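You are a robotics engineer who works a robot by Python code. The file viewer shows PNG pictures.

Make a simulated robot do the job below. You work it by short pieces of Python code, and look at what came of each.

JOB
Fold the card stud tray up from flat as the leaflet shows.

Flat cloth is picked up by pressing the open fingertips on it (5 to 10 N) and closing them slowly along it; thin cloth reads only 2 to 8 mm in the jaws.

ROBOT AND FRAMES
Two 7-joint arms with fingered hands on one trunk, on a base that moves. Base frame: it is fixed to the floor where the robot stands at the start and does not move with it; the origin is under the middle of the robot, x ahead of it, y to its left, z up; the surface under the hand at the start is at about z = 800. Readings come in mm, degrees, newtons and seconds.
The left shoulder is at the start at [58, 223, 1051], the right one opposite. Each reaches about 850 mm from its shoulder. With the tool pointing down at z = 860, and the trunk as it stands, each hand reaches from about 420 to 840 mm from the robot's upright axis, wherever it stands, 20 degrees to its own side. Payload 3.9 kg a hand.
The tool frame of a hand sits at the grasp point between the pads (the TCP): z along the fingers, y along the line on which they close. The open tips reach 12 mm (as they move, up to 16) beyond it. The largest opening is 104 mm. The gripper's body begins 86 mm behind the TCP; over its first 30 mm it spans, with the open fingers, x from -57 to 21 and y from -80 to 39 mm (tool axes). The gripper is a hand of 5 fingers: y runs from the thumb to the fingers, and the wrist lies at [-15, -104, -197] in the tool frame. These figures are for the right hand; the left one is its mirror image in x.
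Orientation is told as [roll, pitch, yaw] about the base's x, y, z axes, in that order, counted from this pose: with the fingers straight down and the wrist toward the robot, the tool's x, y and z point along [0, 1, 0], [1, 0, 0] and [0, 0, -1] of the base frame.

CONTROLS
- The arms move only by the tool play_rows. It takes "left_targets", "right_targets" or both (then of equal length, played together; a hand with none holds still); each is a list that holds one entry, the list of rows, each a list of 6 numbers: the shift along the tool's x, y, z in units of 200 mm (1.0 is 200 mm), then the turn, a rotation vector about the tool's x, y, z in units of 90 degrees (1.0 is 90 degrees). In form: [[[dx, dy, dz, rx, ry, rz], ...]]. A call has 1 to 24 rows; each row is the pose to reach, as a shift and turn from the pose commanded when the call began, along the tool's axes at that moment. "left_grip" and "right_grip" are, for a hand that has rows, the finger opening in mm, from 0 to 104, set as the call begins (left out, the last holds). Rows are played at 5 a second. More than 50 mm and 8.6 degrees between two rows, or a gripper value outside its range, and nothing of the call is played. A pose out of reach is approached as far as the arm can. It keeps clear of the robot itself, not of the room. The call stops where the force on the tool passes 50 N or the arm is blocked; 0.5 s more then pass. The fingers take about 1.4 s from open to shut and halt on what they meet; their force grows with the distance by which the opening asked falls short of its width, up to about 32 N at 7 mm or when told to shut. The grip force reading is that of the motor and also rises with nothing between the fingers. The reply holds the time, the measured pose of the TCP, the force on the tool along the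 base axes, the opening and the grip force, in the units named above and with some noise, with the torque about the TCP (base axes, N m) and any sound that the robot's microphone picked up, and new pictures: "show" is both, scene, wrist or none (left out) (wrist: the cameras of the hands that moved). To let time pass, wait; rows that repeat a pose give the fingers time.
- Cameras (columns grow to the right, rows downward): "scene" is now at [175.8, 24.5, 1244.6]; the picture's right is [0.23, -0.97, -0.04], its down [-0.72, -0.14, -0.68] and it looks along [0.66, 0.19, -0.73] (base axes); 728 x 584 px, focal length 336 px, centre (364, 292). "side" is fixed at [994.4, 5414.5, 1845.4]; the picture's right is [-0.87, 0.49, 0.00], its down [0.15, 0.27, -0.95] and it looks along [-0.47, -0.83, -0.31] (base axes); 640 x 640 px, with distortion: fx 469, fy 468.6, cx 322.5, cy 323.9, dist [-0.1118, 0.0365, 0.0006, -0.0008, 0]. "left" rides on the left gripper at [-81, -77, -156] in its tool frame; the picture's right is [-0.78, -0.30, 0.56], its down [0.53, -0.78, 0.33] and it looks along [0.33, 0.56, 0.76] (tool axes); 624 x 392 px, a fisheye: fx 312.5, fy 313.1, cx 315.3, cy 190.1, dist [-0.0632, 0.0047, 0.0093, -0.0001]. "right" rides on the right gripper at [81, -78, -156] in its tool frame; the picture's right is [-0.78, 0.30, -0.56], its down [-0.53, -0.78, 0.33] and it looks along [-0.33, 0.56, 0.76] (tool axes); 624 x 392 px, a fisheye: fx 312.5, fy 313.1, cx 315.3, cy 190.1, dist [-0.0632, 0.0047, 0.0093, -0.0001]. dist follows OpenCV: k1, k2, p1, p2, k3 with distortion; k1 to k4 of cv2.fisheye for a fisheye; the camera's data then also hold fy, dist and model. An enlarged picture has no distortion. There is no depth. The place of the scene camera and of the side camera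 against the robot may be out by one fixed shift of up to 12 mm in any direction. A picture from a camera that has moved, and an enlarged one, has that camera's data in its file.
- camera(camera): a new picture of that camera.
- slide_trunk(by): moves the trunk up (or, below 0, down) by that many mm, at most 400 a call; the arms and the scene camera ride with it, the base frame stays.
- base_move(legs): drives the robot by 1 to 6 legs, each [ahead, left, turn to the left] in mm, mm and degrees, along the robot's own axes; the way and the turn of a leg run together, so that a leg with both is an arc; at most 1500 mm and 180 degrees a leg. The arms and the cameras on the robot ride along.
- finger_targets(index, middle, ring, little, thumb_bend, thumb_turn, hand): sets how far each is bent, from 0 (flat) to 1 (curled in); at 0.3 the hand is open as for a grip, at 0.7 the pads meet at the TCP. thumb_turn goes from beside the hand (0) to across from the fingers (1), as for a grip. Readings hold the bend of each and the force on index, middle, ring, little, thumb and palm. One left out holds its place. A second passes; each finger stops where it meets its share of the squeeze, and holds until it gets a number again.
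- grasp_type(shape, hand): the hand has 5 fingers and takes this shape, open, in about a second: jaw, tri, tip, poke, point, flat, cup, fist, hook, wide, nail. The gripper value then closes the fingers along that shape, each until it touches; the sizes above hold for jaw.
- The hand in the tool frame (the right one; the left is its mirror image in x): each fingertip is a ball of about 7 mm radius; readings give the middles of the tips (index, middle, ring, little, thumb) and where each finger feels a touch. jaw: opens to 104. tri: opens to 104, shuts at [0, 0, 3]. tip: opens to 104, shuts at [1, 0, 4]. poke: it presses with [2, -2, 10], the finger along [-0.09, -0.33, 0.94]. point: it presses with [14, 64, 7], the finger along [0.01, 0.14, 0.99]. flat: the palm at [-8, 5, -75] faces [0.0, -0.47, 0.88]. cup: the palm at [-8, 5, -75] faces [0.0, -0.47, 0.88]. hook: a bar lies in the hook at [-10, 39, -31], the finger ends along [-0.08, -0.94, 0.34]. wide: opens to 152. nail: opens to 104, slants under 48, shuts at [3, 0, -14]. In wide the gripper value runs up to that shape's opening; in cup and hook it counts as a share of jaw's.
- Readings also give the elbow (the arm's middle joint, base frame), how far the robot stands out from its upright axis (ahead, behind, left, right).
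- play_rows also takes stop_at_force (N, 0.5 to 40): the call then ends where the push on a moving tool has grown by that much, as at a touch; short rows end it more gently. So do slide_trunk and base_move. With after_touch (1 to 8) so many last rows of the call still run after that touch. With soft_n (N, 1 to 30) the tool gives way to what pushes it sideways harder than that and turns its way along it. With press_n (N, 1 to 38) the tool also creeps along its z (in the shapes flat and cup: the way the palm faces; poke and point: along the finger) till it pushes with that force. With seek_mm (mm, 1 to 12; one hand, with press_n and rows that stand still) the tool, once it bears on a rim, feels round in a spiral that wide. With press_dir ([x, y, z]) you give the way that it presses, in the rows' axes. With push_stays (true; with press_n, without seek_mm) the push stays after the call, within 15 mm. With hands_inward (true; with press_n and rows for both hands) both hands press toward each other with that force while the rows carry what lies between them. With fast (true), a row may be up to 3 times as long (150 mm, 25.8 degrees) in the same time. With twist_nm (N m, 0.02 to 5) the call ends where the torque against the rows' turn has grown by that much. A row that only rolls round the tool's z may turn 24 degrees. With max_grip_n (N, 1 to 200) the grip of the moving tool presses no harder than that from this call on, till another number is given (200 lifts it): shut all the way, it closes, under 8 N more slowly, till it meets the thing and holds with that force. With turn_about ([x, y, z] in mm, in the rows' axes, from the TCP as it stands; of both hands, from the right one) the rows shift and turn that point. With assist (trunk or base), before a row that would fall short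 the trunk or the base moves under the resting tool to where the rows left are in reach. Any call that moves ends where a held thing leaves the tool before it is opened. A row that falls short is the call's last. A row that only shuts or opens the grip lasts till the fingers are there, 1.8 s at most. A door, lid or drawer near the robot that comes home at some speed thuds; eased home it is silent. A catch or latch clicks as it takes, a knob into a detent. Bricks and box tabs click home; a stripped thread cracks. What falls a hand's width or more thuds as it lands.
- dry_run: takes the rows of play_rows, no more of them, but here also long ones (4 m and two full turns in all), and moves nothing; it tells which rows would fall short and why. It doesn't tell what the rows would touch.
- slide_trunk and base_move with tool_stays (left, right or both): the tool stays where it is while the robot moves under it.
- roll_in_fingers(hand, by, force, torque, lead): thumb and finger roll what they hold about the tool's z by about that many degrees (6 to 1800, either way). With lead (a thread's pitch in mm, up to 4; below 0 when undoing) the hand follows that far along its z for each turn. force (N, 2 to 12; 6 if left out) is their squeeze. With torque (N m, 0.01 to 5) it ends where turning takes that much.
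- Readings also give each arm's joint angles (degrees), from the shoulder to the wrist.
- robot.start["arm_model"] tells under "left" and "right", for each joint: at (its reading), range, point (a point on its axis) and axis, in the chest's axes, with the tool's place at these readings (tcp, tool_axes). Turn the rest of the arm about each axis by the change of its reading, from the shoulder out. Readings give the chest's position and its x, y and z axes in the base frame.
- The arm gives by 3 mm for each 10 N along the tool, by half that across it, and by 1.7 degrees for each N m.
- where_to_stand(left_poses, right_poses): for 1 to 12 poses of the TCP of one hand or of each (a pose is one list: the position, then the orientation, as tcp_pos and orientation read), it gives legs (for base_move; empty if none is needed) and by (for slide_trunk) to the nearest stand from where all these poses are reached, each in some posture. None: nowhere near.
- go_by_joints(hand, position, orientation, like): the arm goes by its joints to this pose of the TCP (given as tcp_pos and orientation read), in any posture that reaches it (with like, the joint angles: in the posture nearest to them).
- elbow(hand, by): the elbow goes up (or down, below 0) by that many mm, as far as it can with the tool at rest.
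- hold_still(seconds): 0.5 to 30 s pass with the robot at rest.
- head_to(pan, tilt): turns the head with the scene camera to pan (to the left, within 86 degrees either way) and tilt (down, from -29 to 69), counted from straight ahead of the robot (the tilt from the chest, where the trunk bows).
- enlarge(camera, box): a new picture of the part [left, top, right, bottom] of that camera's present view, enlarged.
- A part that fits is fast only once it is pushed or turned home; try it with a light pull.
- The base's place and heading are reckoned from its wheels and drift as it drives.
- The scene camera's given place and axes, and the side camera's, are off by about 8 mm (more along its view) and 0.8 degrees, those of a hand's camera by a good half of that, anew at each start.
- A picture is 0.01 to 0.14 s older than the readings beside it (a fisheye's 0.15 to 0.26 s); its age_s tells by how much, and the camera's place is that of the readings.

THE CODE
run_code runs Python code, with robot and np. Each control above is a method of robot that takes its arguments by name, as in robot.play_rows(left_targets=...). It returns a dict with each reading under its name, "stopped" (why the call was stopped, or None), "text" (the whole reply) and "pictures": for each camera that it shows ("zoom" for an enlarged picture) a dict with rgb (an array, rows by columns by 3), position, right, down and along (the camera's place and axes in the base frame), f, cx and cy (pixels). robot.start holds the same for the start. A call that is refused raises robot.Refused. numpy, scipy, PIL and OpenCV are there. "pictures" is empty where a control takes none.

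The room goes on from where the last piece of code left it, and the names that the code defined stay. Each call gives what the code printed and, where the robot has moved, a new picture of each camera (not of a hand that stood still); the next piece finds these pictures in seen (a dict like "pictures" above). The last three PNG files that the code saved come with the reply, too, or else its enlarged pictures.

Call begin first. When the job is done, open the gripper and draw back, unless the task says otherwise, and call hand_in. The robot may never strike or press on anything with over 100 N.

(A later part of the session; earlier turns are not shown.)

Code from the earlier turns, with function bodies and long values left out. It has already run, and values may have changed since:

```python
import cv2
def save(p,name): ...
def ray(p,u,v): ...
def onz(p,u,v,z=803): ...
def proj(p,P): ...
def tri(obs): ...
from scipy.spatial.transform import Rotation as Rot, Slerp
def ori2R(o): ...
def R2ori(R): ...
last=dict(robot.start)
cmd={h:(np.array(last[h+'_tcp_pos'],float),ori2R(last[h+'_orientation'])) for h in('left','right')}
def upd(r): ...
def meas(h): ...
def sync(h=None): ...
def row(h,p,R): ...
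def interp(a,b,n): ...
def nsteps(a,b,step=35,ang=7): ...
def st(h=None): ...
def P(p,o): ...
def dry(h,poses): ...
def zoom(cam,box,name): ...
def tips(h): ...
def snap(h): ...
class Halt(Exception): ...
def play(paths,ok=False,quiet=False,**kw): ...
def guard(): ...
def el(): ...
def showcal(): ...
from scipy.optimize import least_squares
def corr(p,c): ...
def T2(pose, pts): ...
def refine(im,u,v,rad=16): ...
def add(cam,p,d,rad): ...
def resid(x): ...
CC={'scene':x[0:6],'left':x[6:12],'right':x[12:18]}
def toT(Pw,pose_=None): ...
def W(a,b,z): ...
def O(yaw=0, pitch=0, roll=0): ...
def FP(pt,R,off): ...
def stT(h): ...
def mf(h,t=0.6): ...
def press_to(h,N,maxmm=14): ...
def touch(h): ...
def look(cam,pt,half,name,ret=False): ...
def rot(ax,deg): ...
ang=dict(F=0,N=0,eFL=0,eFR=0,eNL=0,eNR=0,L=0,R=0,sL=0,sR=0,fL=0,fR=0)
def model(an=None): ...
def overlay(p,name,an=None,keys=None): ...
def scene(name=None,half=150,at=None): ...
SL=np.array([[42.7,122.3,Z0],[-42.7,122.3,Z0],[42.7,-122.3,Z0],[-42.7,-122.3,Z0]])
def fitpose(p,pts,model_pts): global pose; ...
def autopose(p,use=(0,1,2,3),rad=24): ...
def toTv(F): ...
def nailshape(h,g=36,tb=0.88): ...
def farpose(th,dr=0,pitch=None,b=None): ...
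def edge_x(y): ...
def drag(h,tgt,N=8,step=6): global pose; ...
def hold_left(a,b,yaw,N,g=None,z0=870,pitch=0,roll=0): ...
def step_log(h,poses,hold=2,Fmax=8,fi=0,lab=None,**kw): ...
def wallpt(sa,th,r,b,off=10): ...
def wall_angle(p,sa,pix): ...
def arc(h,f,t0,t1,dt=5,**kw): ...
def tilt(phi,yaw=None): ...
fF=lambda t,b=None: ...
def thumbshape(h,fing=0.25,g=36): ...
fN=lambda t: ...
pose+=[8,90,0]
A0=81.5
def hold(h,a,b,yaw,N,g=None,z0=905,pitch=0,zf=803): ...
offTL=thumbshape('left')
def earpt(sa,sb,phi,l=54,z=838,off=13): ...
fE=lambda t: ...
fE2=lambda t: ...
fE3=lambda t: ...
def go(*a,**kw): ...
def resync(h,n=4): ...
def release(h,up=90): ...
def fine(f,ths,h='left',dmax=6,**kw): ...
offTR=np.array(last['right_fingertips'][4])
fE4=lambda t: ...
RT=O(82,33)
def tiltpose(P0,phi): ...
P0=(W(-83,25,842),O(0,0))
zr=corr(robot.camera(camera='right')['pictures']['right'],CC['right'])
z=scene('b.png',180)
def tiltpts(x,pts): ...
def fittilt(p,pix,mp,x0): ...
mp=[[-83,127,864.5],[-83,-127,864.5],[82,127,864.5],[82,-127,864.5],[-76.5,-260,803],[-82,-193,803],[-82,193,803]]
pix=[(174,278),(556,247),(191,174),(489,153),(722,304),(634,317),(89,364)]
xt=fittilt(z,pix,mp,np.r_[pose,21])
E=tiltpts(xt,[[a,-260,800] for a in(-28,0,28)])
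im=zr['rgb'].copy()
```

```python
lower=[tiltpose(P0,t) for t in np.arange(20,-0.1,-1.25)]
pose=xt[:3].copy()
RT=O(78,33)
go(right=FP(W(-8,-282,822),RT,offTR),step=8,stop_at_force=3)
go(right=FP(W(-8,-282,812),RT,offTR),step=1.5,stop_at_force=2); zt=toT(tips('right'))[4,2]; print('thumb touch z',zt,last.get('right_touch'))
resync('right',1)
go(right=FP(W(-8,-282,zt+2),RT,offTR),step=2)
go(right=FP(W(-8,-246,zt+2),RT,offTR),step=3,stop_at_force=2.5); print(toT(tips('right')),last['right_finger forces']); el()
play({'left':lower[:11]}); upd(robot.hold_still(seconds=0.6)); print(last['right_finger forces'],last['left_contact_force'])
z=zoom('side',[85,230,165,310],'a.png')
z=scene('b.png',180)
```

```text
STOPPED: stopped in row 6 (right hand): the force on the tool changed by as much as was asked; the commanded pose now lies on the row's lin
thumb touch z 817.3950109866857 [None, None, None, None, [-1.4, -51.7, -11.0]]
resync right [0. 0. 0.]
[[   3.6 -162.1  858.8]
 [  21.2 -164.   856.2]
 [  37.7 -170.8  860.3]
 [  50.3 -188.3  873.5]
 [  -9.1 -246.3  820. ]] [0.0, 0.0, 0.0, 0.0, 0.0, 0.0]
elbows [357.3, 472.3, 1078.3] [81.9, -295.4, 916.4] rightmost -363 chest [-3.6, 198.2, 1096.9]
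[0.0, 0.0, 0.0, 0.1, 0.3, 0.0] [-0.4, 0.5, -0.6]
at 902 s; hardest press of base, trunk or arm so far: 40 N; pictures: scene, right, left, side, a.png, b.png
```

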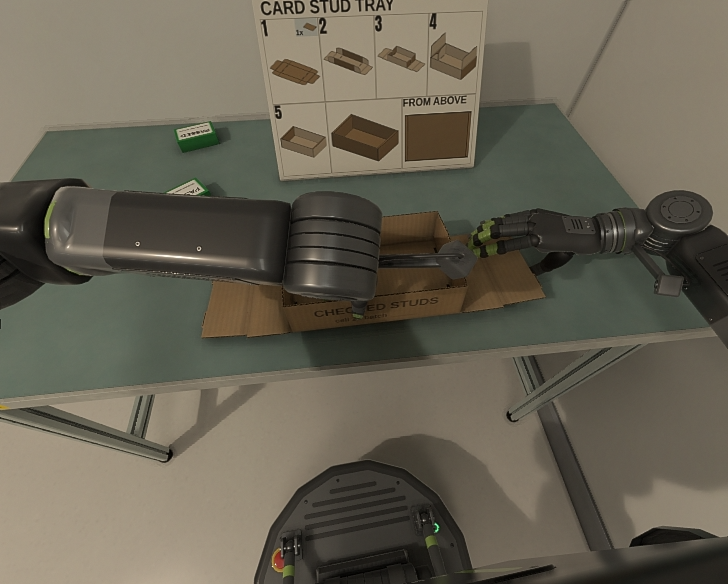

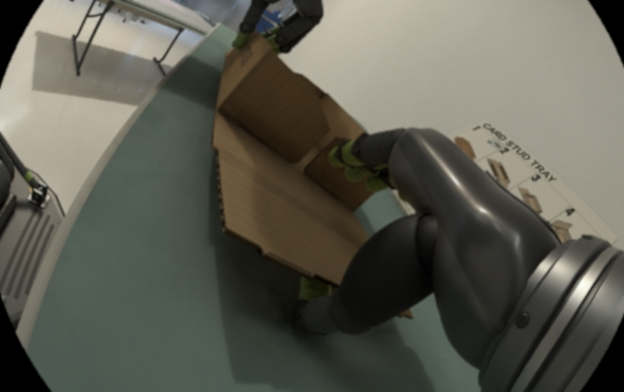

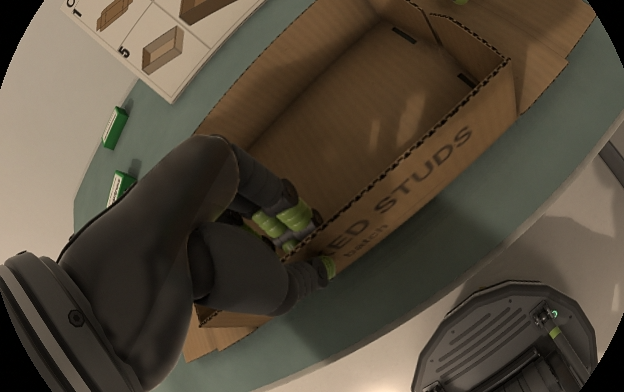

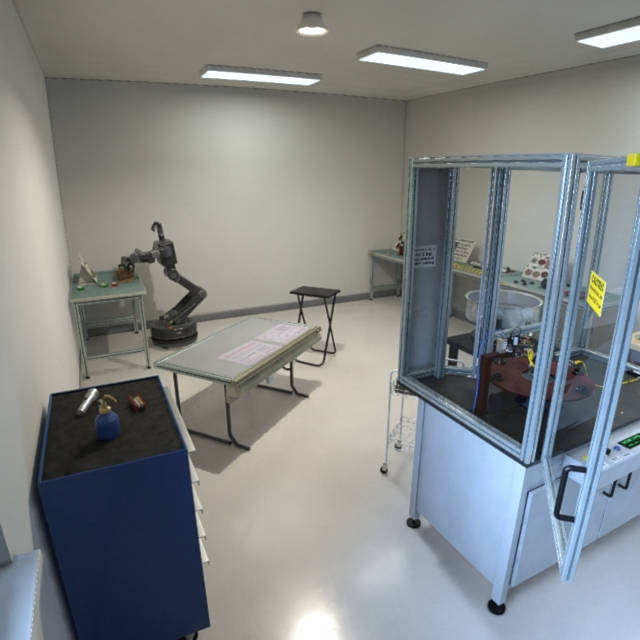

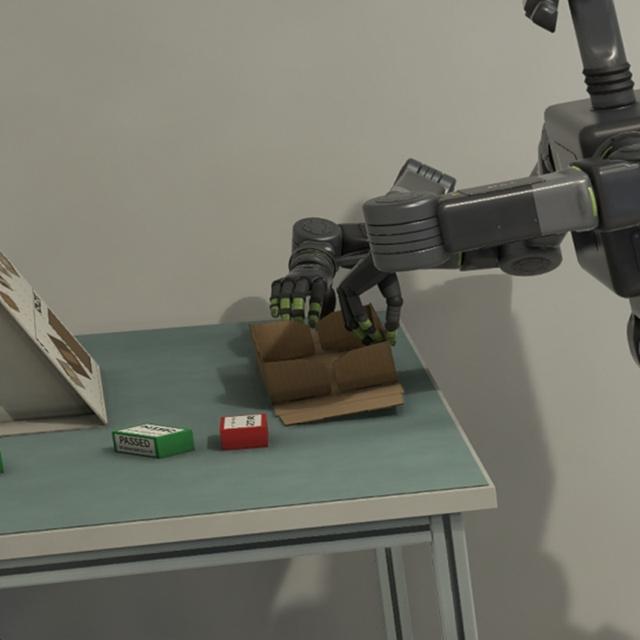

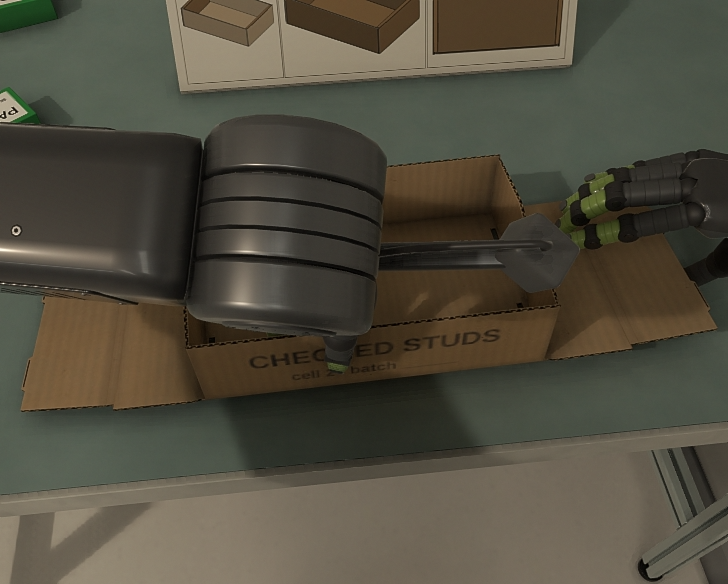

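```python
play({'left':lower[11:15]}); upd(robot.hold_still(seconds=0.6)); print(last['right_finger forces'],last['left_contact_force'])
play({'left':[cmd['left']]*6},left_grip=50,max_grip_n=200,ok=True)
p,R=cmd['left']; go(left=(p+[0,0,65],R),step=12)
go(left=(W(-30,90,935),O(-40,0)),chunk=2); go(left=(W(-15,130,930),O(-78,0)),chunk=2,left_grip=72); el()
z=scene('b.png',180); overlay(z,'a.png')
print(last['right_finger forces'])
```

```text
[0.1, 0.0, 0.1, 0.1, 0.4, 0.0] [-0.7, -0.1, 0.3]
elbows [292.0, 623.4, 1071.3] [85.2, -295.3, 917.6] rightmost -362 chest [-5.0, 198.1, 1098.4]
[0.1, 0.0, 0.1, 0.0, 0.3, 0.0]
at 915 s; hardest press of base, trunk or arm so far: 40 N; pictures: scene, left, side, b.png, a.png
```

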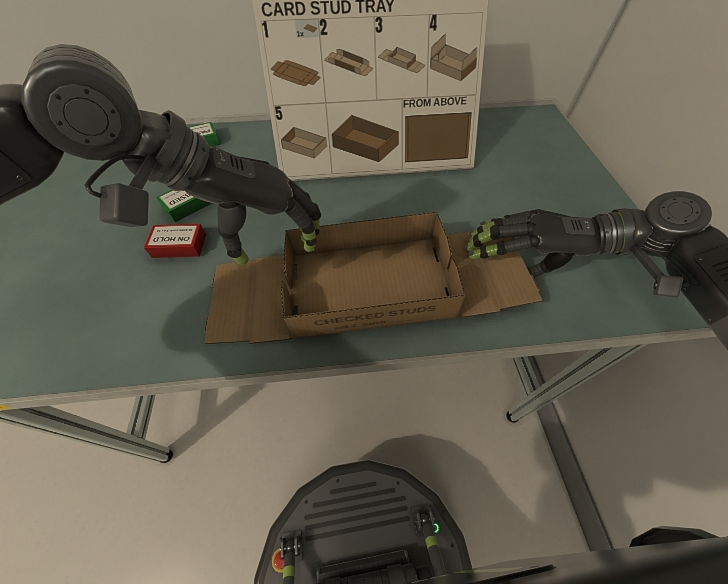

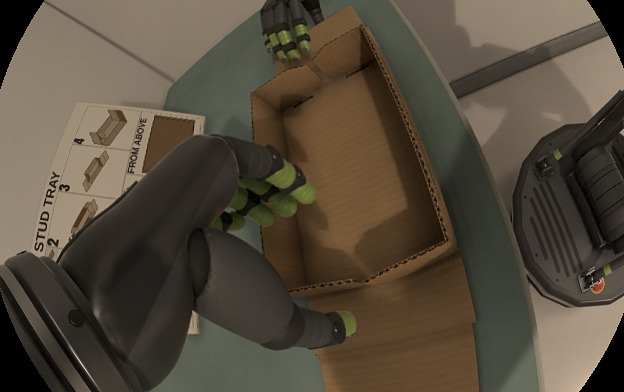

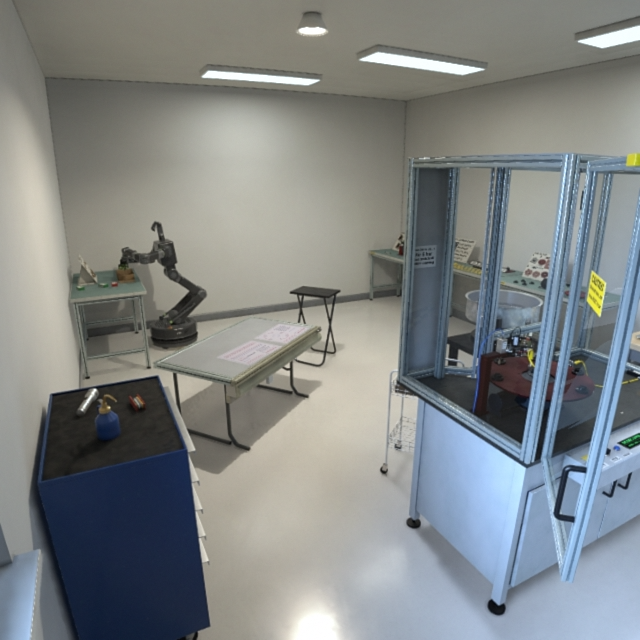

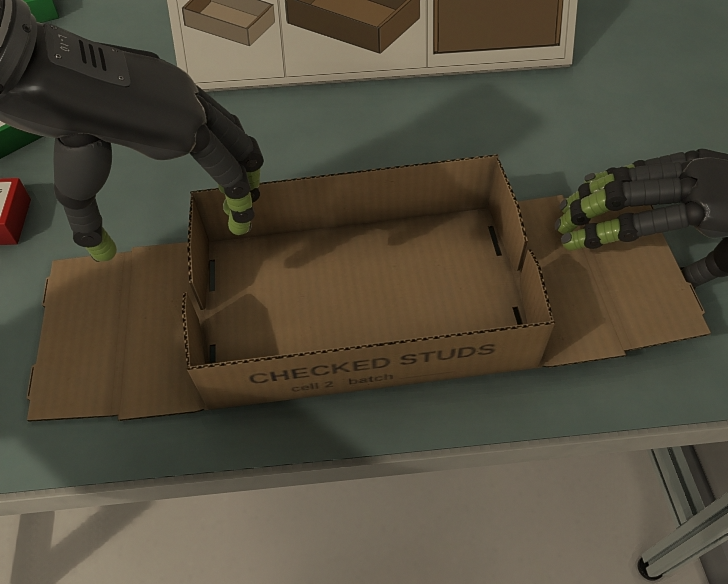

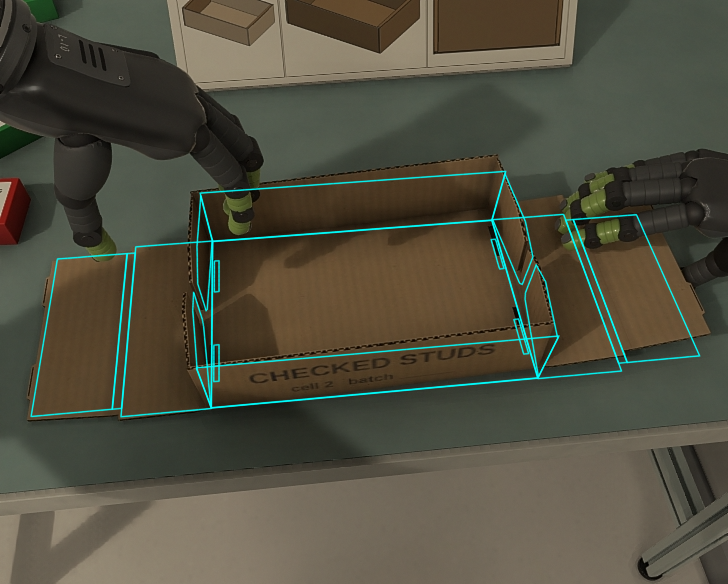

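```python
hold('left',-15,58,-80,28,g=72,z0=915,zf=815)
print(last['right_finger forces'],toT(tips('right'))[4])
z=scene('b.png',180); autopose(z,use=(2,),rad=16) if False else None; ang['R']=12; overlay(z,'a.png')
BE=128.
def endpt(sb,th,r=119,a=-8,off=10.5):
    t=np.radians(th); return W(a,sb*(BE+r*np.cos(t)+off*np.sin(t)),802+r*np.sin(t)-off*np.cos(t))
fR=lambda t:FP(endpt(-1,t),RT,offTR)
fine(fR,[14,18,24,32,40,50],h='right',fi=4,Fmax=6,dmax=5)
z=scene('c.png',180)
```

```text
hold [-14.   58.6 814.7] [-2.3, 2.6, 28.7] [0.0, 12.0, 0.0, 0.0, 17.7, 0.0]
elbows [317.6, 570.2, 1013.1] [82.7, -293.4, 916.4] rightmost -363 chest [-6.6, 199.7, 1095.8]
[0.1, 0.1, 0.1, 0.0, 0.8, 0.0] [ -11.2 -246.2  822.3]
14 tip [  -8.  -246.6  821.4] F [-0.9  0.4 -0.4] ff [0.0, 0.1, 0.0, 0.1, 0.6, 0.0] t [[1.4, -22.0, -20.3]] | other [-1.7  4.8 28.4]
18 tip [  -7.5 -242.7  828.9] F [ 0.1 -1.  -1.2] ff [0.0, 0.0, 0.0, 0.1, 0.9, 0.1] t [[2.4, -20.8, -19.2]] | other [-2.6  4.8 29.6]
24 tip [  -9.5 -241.2  840.9] F [ 0.3 -0.  -1.4] ff [0.0, 0.0, 0.0, 0.0, 0.8, 0.0] t [[3.0, -19.6, -18.5]] | other [-2.1  4.9 29.9]
32 tip [ -10.4 -234.2  856. ] F [-0.1 -0.6 -0.9] ff [0.1, 0.0, 0.0, 0.1, 1.0, 0.0] t [[2.2, -19.8, -16.7]] | other [-2.4  6.1 29. ]
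40 tip [  -9.8 -225.7  869.9] F [-0.5 -0.3 -1.2] ff [0.0, 0.0, 0.0, 0.0, 1.2, 0.0] t [[2.3, -20.0, -14.9]] | other [-1.9  5.8 27.7]
50 tip [  -9.7 -214.8  886.6] F [ 0.1 -0.3 -0.6] ff [0.0, 0.0, 0.1, 0.0, 1.0, 0.0] t [[2.8, -21.0, -14.5]] | other [-2.1  5.5 28.6]
at 935 s; hardest press of base, trunk or arm so far: 40 N; pictures: scene, right, left, side, b.png, a.png, c.png
```

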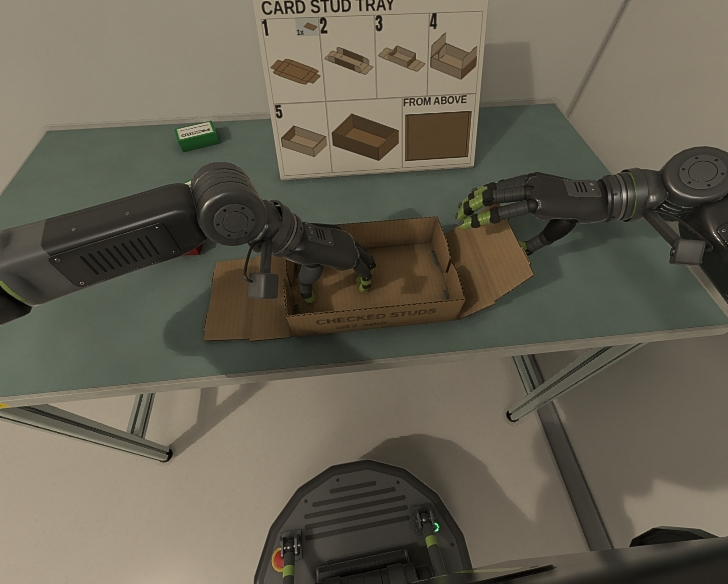

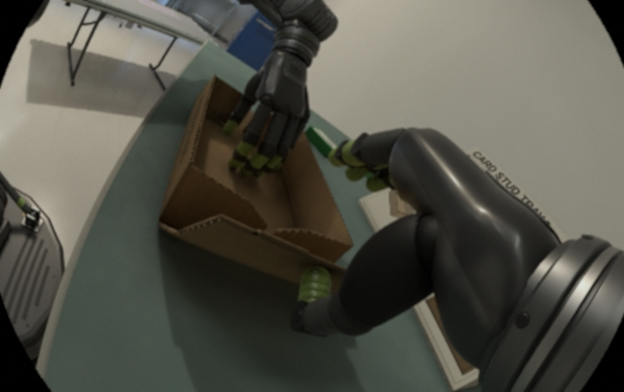

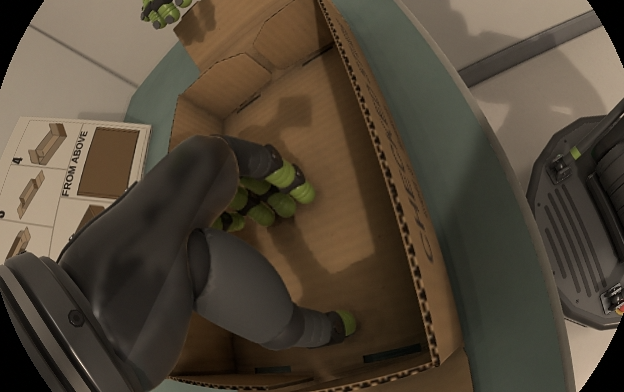

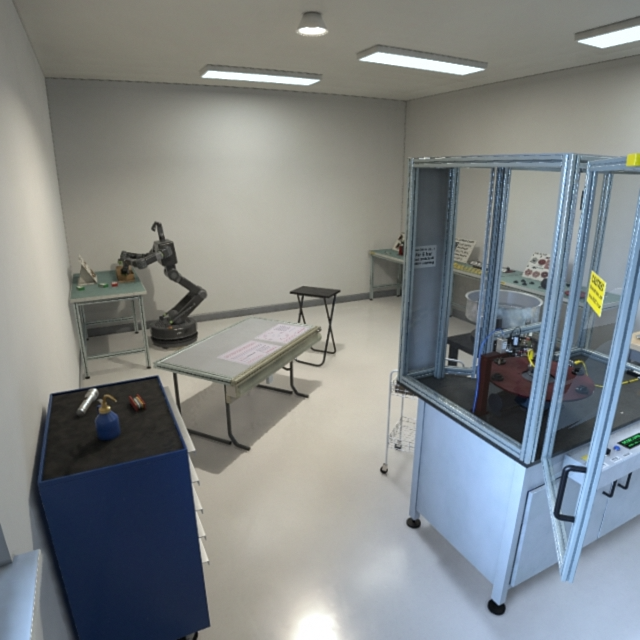

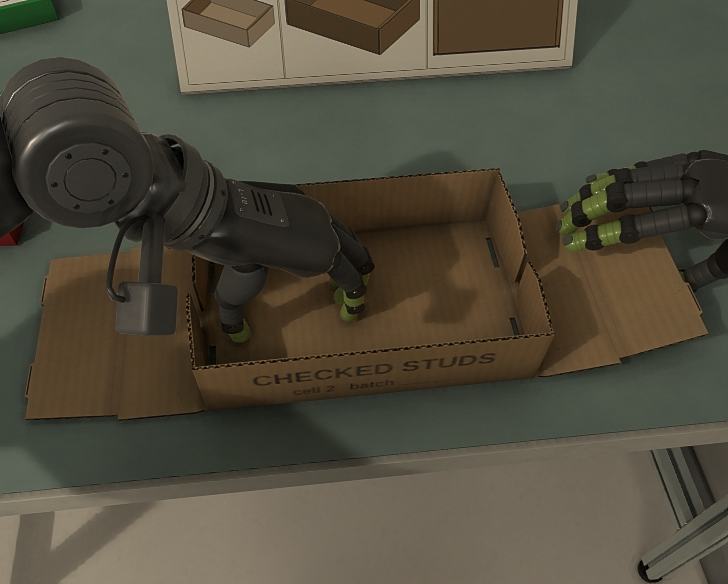

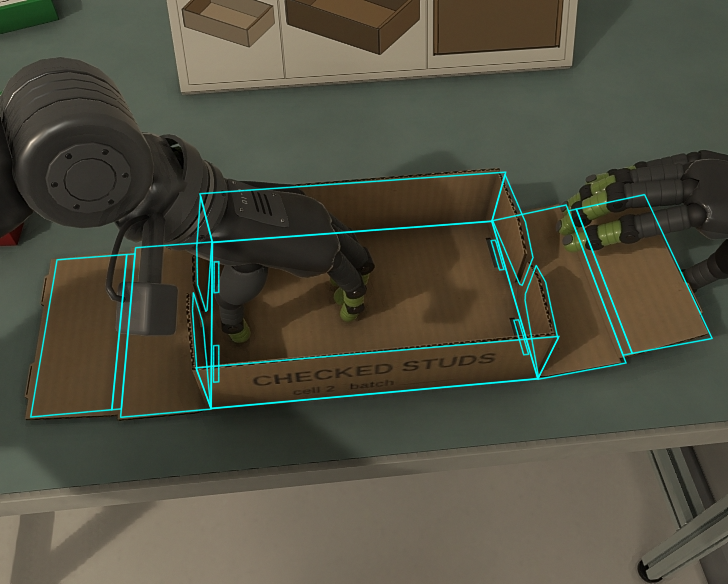

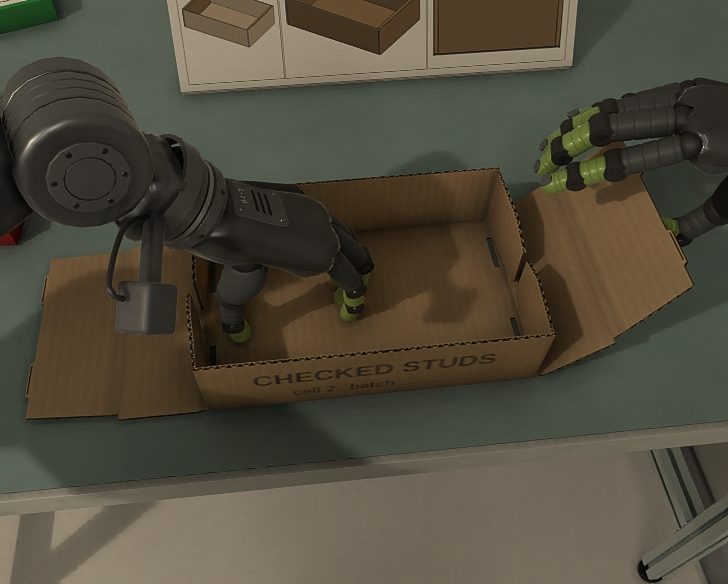

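```python
c=W(0.5,3,0); pose[:2]=c[:2]
fR=lambda t:FP(endpt(-1,t,r=np.interp(t,[50,75],[121,111])),RT,offTR)
fine(fR,[50,58,66,74,82,88,93,97,101],h='right',fi=4,Fmax=5,dmax=5); el()
z=scene('b.png',180); ang.update(R=88,sR=8,fR=8,eFR=90,eNR=90); overlay(z,'a.png')
zl=look('left',W(0,-128,860),70,'c.png')
```

```text
50 tip [  -9.3 -215.6  889.3] F [-0.5 -0.9 -0.8] ff [0.1, 0.0, 0.1, 0.0, 1.1, 0.0] t [[3.0, -20.3, -15.4]] | other [-1.6  5.4 28.3]
58 tip [  -9.1 -199.9  897.4] F [ 0.1 -1.1 -0.2] ff [0.0, 0.1, 0.1, 0.0, 1.2, 0.1] t [[3.8, -20.0, -11.3]] | other [-2.1  5.8 28.1]
66 tip [  -8.6 -185.5  903.3] F [-0.6 -1.2  0.3] ff [0.0, 0.0, 0.1, 0.0, 1.1, 0.0] t [[6.0, -22.2, -8.1]] | other [-2.1  5.7 27.7]
74 tip [  -9.1 -169.8  907.8] F [-0.  -1.2  0.4] ff [0.0, 0.0, 0.0, 0.0, 1.1, 0.0] t [[5.9, -22.1, -7.1]] | other [-2.1  5.1 28.1]
82 tip [  -8.5 -155.   911.9] F [-0.3 -1.1 -0.3] ff [0.1, 0.1, 0.0, 0.1, 1.0, 0.0] t [[6.4, -21.6, -7.3]] | other [-2.2  4.4 28.1]
88 tip [  -8.7 -143.4  913. ] F [-0.3 -1.1 -0.5] ff [0.1, 0.1, 0.0, 0.1, 1.1, 0.0] t [[5.3, -21.7, -7.4]] | other [-2.   4.8 27.8]
93 tip [  -9.8 -133.2  914.8] F [-0.2 -1.3 -0.1] ff [0.1, 0.0, 0.1, 0.0, 0.9, 0.1] t [[6.6, -22.2, -6.5]] | other [-1.   4.7 27.4]
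97 tip [  -9.1 -126.4  914.8] F [-0.6 -1.7  0.2] ff [0.1, 0.2, 0.1, 0.1, 1.6, 0.1] t [[6.3, -21.4, -6.7]] | other [-2.1  4.5 28.4]
101 tip [  -8.7 -119.5  912.8] F [-0.4 -2.7 -0.4] ff [0.0, 0.0, 0.0, 0.0, 2.2, 0.1] t [[5.9, -22.3, -6.7]] | other [-2.   4.2 27.9]
elbows [319.4, 570.2, 1014.6] [137.9, -283.2, 920.4] rightmost -361 chest [-6.7, 200.0, 1096.3]
at 945 s; hardest press of base, trunk or arm so far: 40 N; pictures: scene, right, side, b.png, a.png, c.png
```

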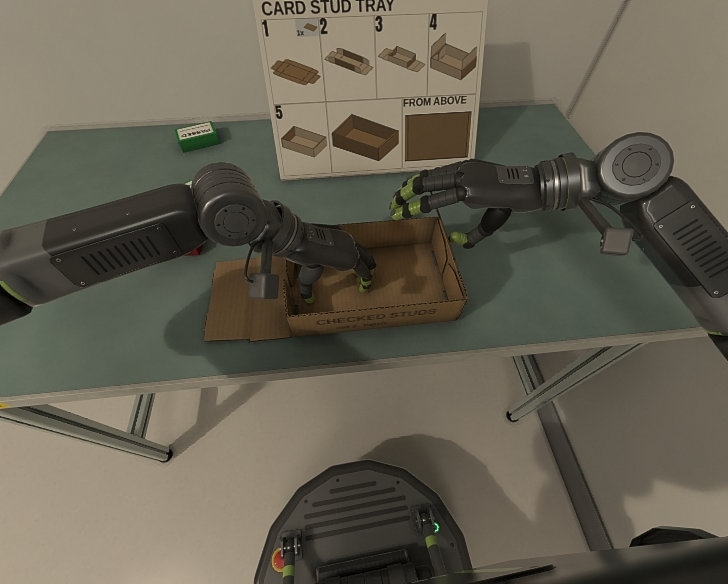

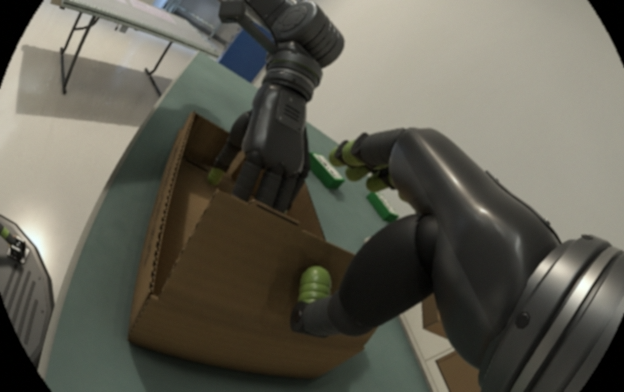

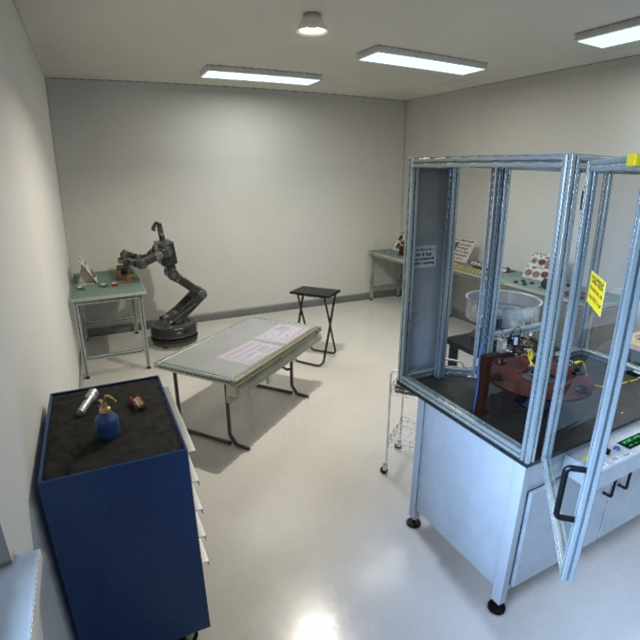

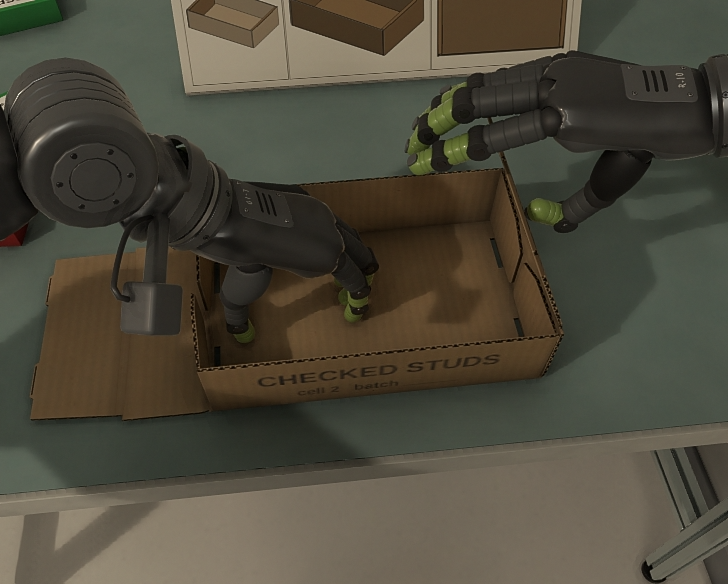

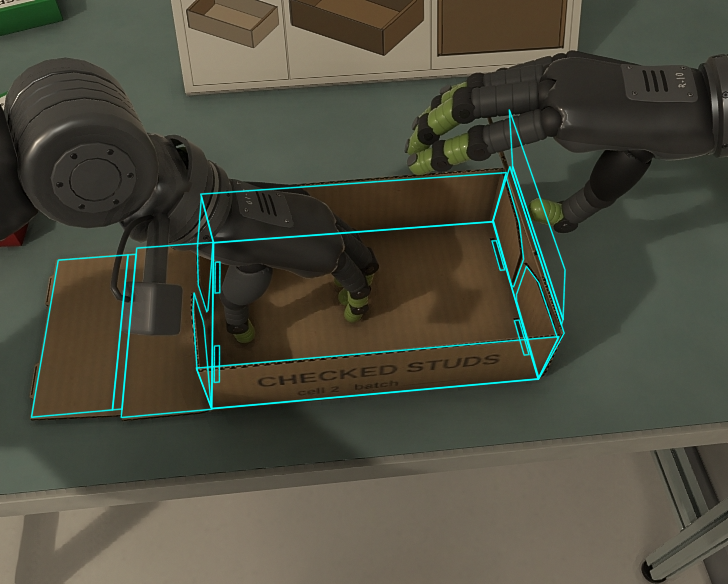

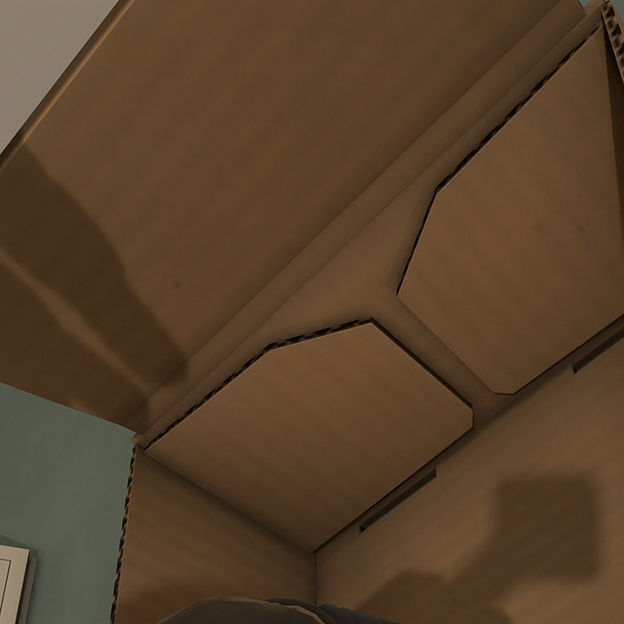

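```python
print(A0,BE,SL)
upd(robot.hold_still(seconds=0.5)); st(); print(toT(tips('left')),toT(tips('right')))
p=scene('a.png',170); overlay(p,'b.png')
pr=robot.camera(camera='right')['pictures']['right']; save(pr,'c.png')
```

```text
81.5 128.0 [[  42.7  122.3  802.5]
 [ -42.7  122.3  802.5]
 [  42.7 -122.3  802.5]
 [ -42.7 -122.3  802.5]]
L p [428.2 178.7 815.2] o [  0.9  -0.3 -82.8] F [-1.9  5.8 27.9] ff [0.4, 12.3, 0.0, 0.2, 14.6, 0.0] op 70.6 err [ 1.3 -0.4  0.5]
R p [433.1  33.5 915. ] o [ -0.1 -33.3  74.8] F [ 0.  -1.8  0.5] ff [0.0, 0.1, 0.1, 0.0, 2.3, 0.0] op 80.1 err [ 0.3 -2.1 -0.3]
[[-11.   11.5 812.1]
 [  5.7  15.2 811.4]
 [ 20.8  16.  816. ]
 [ 36.6  18.  829.7]
 [-20.8  98.7 812.1]] [[   4.   -34.2  952.1]
 [  21.6  -36.   949.5]
 [  38.2  -42.9  953.7]
 [  50.7  -60.4  966.9]
 [  -8.8 -119.5  912.8]]
at 946 s; hardest press of base, trunk or arm so far: 40 N; pictures: scene, side, a.png, b.png, c.png
```

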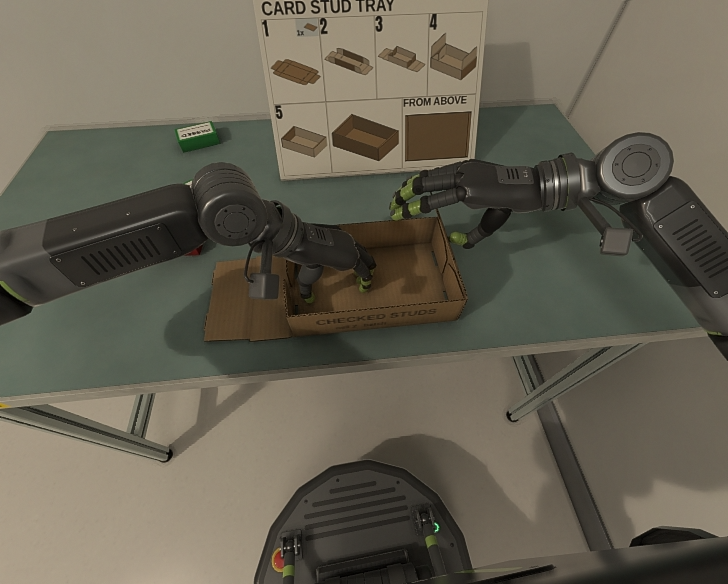

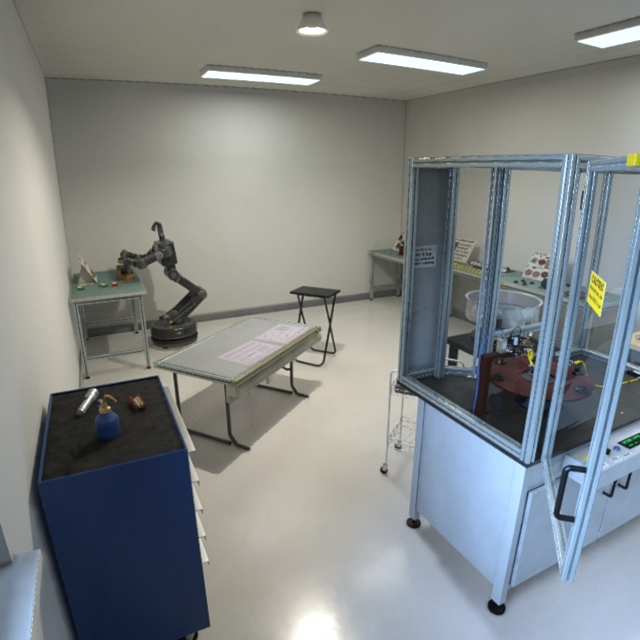

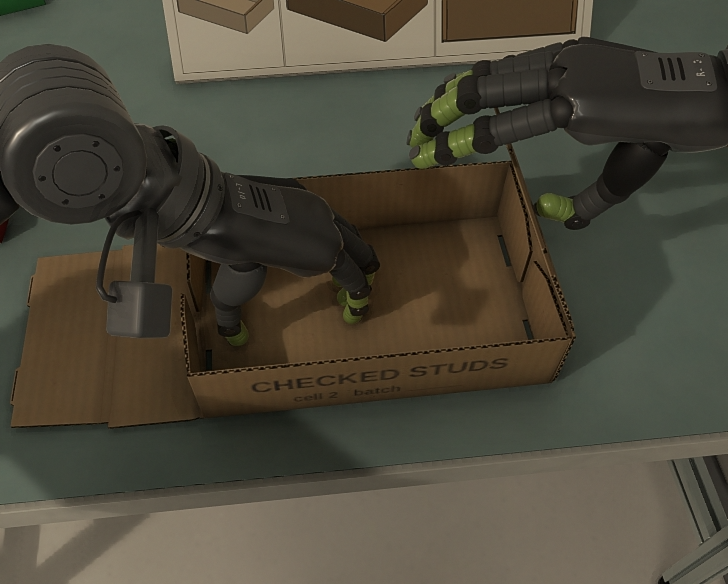

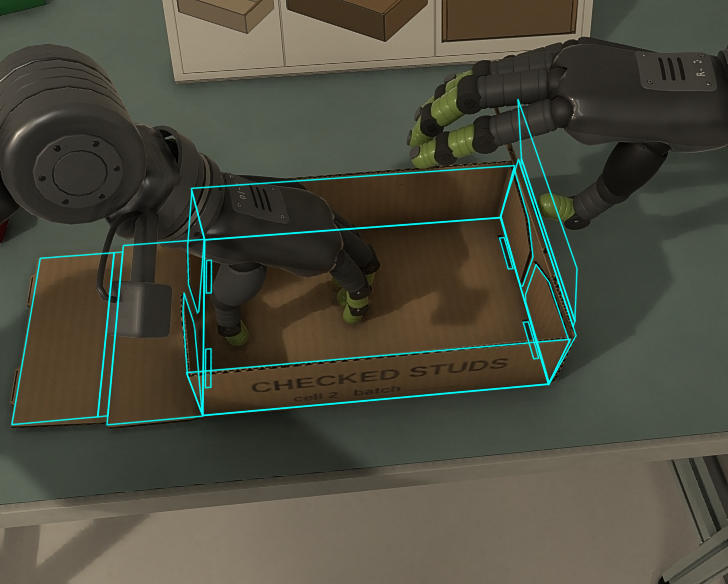

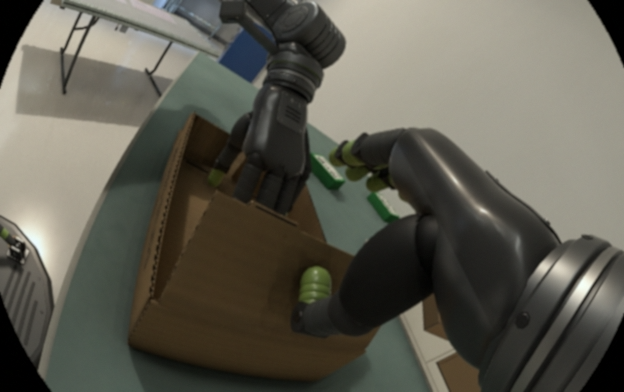

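```python
fine(fR,[95,85,75,65,58,50],h='right',fi=4,Fmax=8)
p=scene('a.png',170)
```

```text
95 tip [  -7.8 -128.7  915.1] F [ 0.5 -1.3  0.9] ff [0.0, 0.1, 0.0, 0.0, 0.8, 0.0] t [[6.6, -20.8, -8.7]] | other [-1.9  4.9 28.7]
85 tip [  -8.  -149.2  912.1] F [-0.2 -0.5 -0.1] ff [0.0, 0.0, 0.0, 0.0, 0.6, 0.0] t [[5.9, -21.1, -8.0]] | other [-1.   2.5 26.7]
75 tip [  -7.1 -168.9  907.6] F [ 0.1 -0.3 -0.1] ff [0.0, 0.0, 0.0, 0.1, 0.4, 0.0] t [[5.7, -21.3, -7.4]] | other [-0.4  1.4 26.6]
65 tip [  -7.9 -186.5  904. ] F [-0.1 -0.1 -0.3] ff [0.0, 0.0, 0.0, 0.0, 0.1, 0.1] t [] | other [-0.4  1.8 26.7]
58 tip [  -8.3 -200.2  897.5] F [0.1 0.4 0.2] ff [0.1, 0.0, 0.0, 0.0, 0.1, 0.0] t [] | other [-0.4  2.  26.9]
50 tip [  -7.7 -215.4  889.2] F [ 0.2 -0.  -0.1] ff [0.0, 0.1, 0.0, 0.0, 0.1, 0.1] t [] | other [-0.5  1.4 26.7]
at 954 s; hardest press of base, trunk or arm so far: 40 N; pictures: scene, right, side, a.png
```

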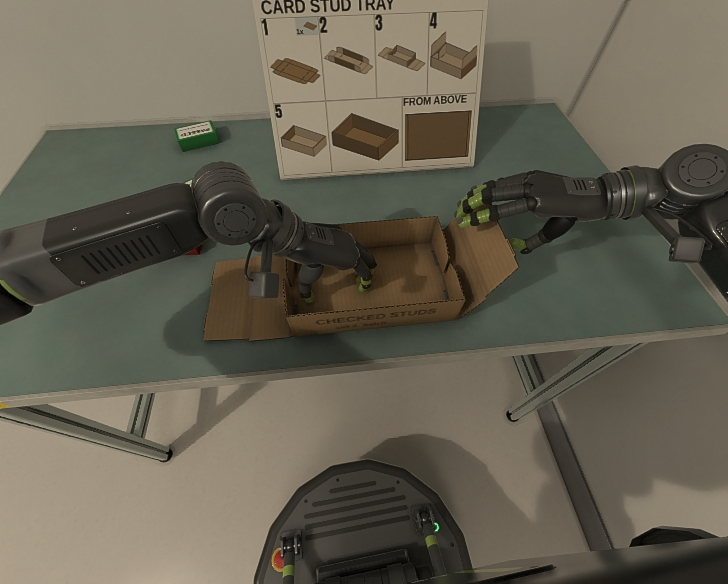

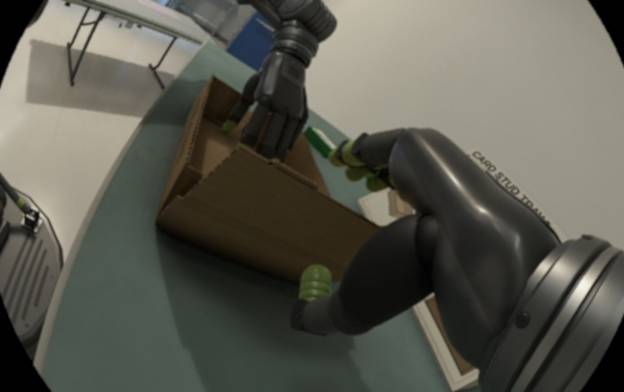

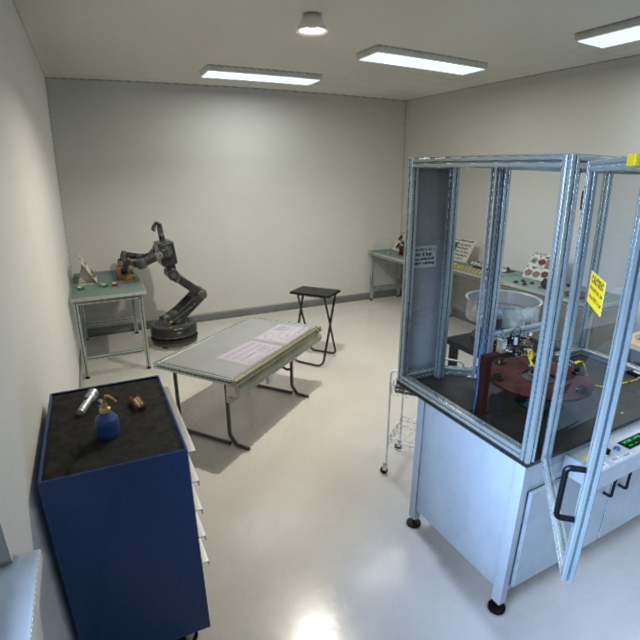

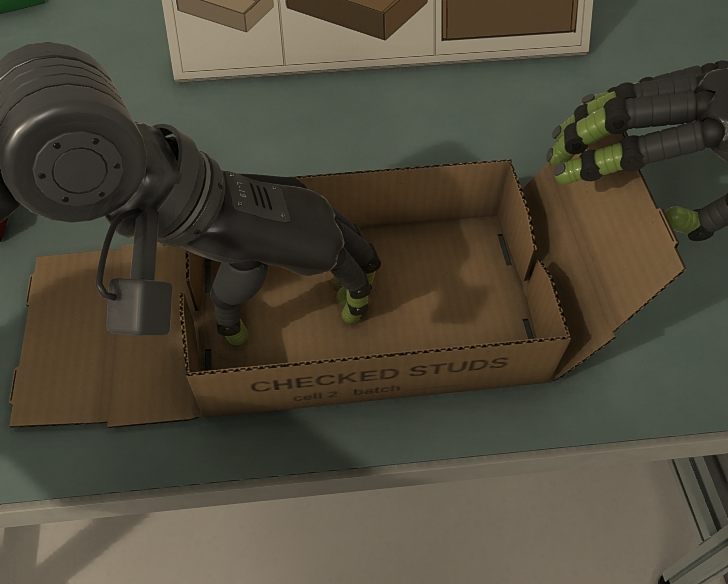

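```python
p0,R_=cmd['right']
go(right=(p0+[0,-5,110],R_),step=20)
release('left',up=130)
el()
```

```text
resync left [ -1.2   2.4 -13.6]
resync left [ 0.   0.9 -0.9]
elbows [327.4, 567.5, 1077.1] [126.0, -319.4, 973.8] rightmost -388 chest [-3.0, 197.9, 1096.2]
at 961 s; hardest press of base, trunk or arm so far: 40 N; pictures: scene, right, left, side
```

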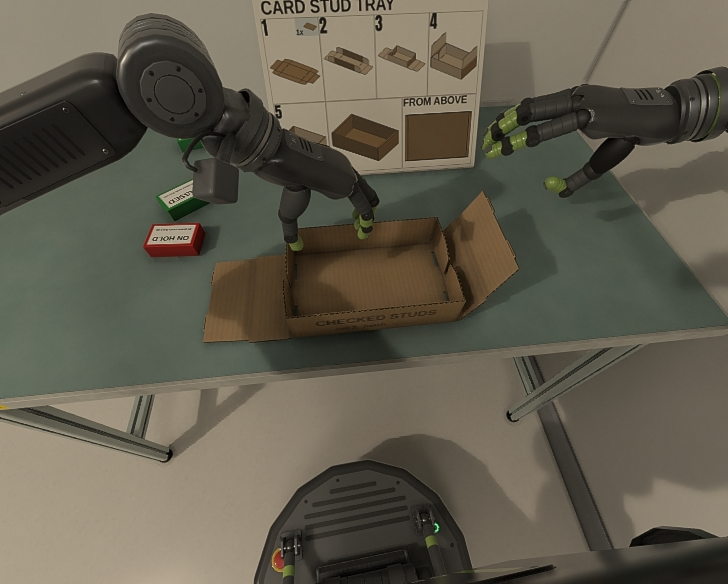

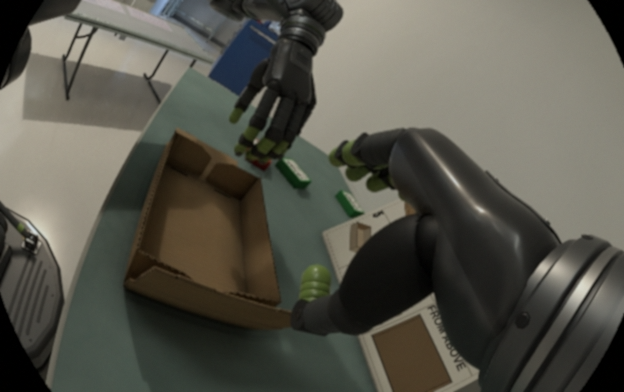

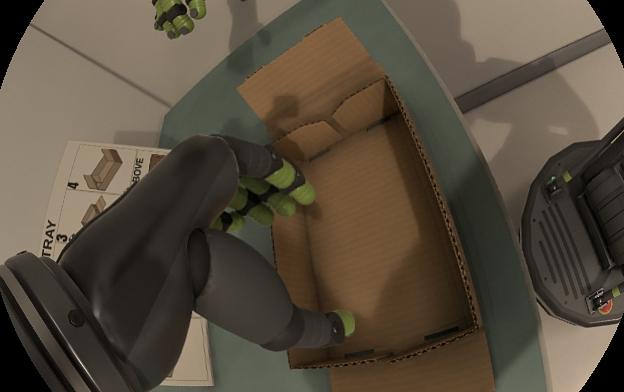

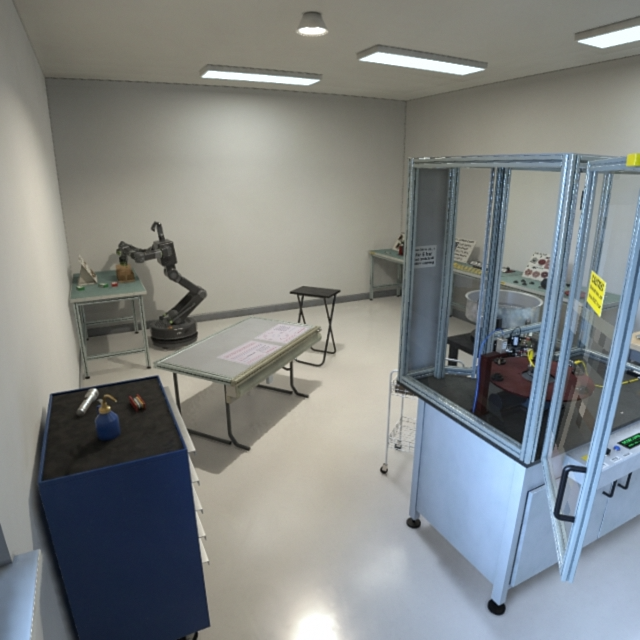

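```python
LT=O(-78,33)
tgt=FP(W(-8,300,960),LT,offTL)
dry('left',[tgt])
go(left=tgt,chunk=3); el()
p=scene('a.png',170)
autopose(p,use=(0,2)); ang.update(R=65,sR=2,fR=2,eFR=87,eNR=85); overlay(p,'b.png')
```

```text
every row is in reach
left fingertips at the last pose, as now bent (base frame): [[453.0, 354.0, 980.0], [470.0, 356.0, 980.0], [486.0, 360.0, 984.0], [500.0, 369.0, 995.0], [448.0, 427.0, 934.0]]
elbows [167.9, 718.0, 1024.3] [122.6, -317.5, 977.6] rightmost -387 chest [-3.6, 199.7, 1096.7]
pose [439.  122.7  -2.2] res [ 0.   0.2 -0.  -0.2]
pose [439.  122.7  -2.2] res [ 0.   0.2 -0.  -0.2]
at 965 s; hardest press of base, trunk or arm so far: 40 N; pictures: scene, left, side, a.png, b.png
```

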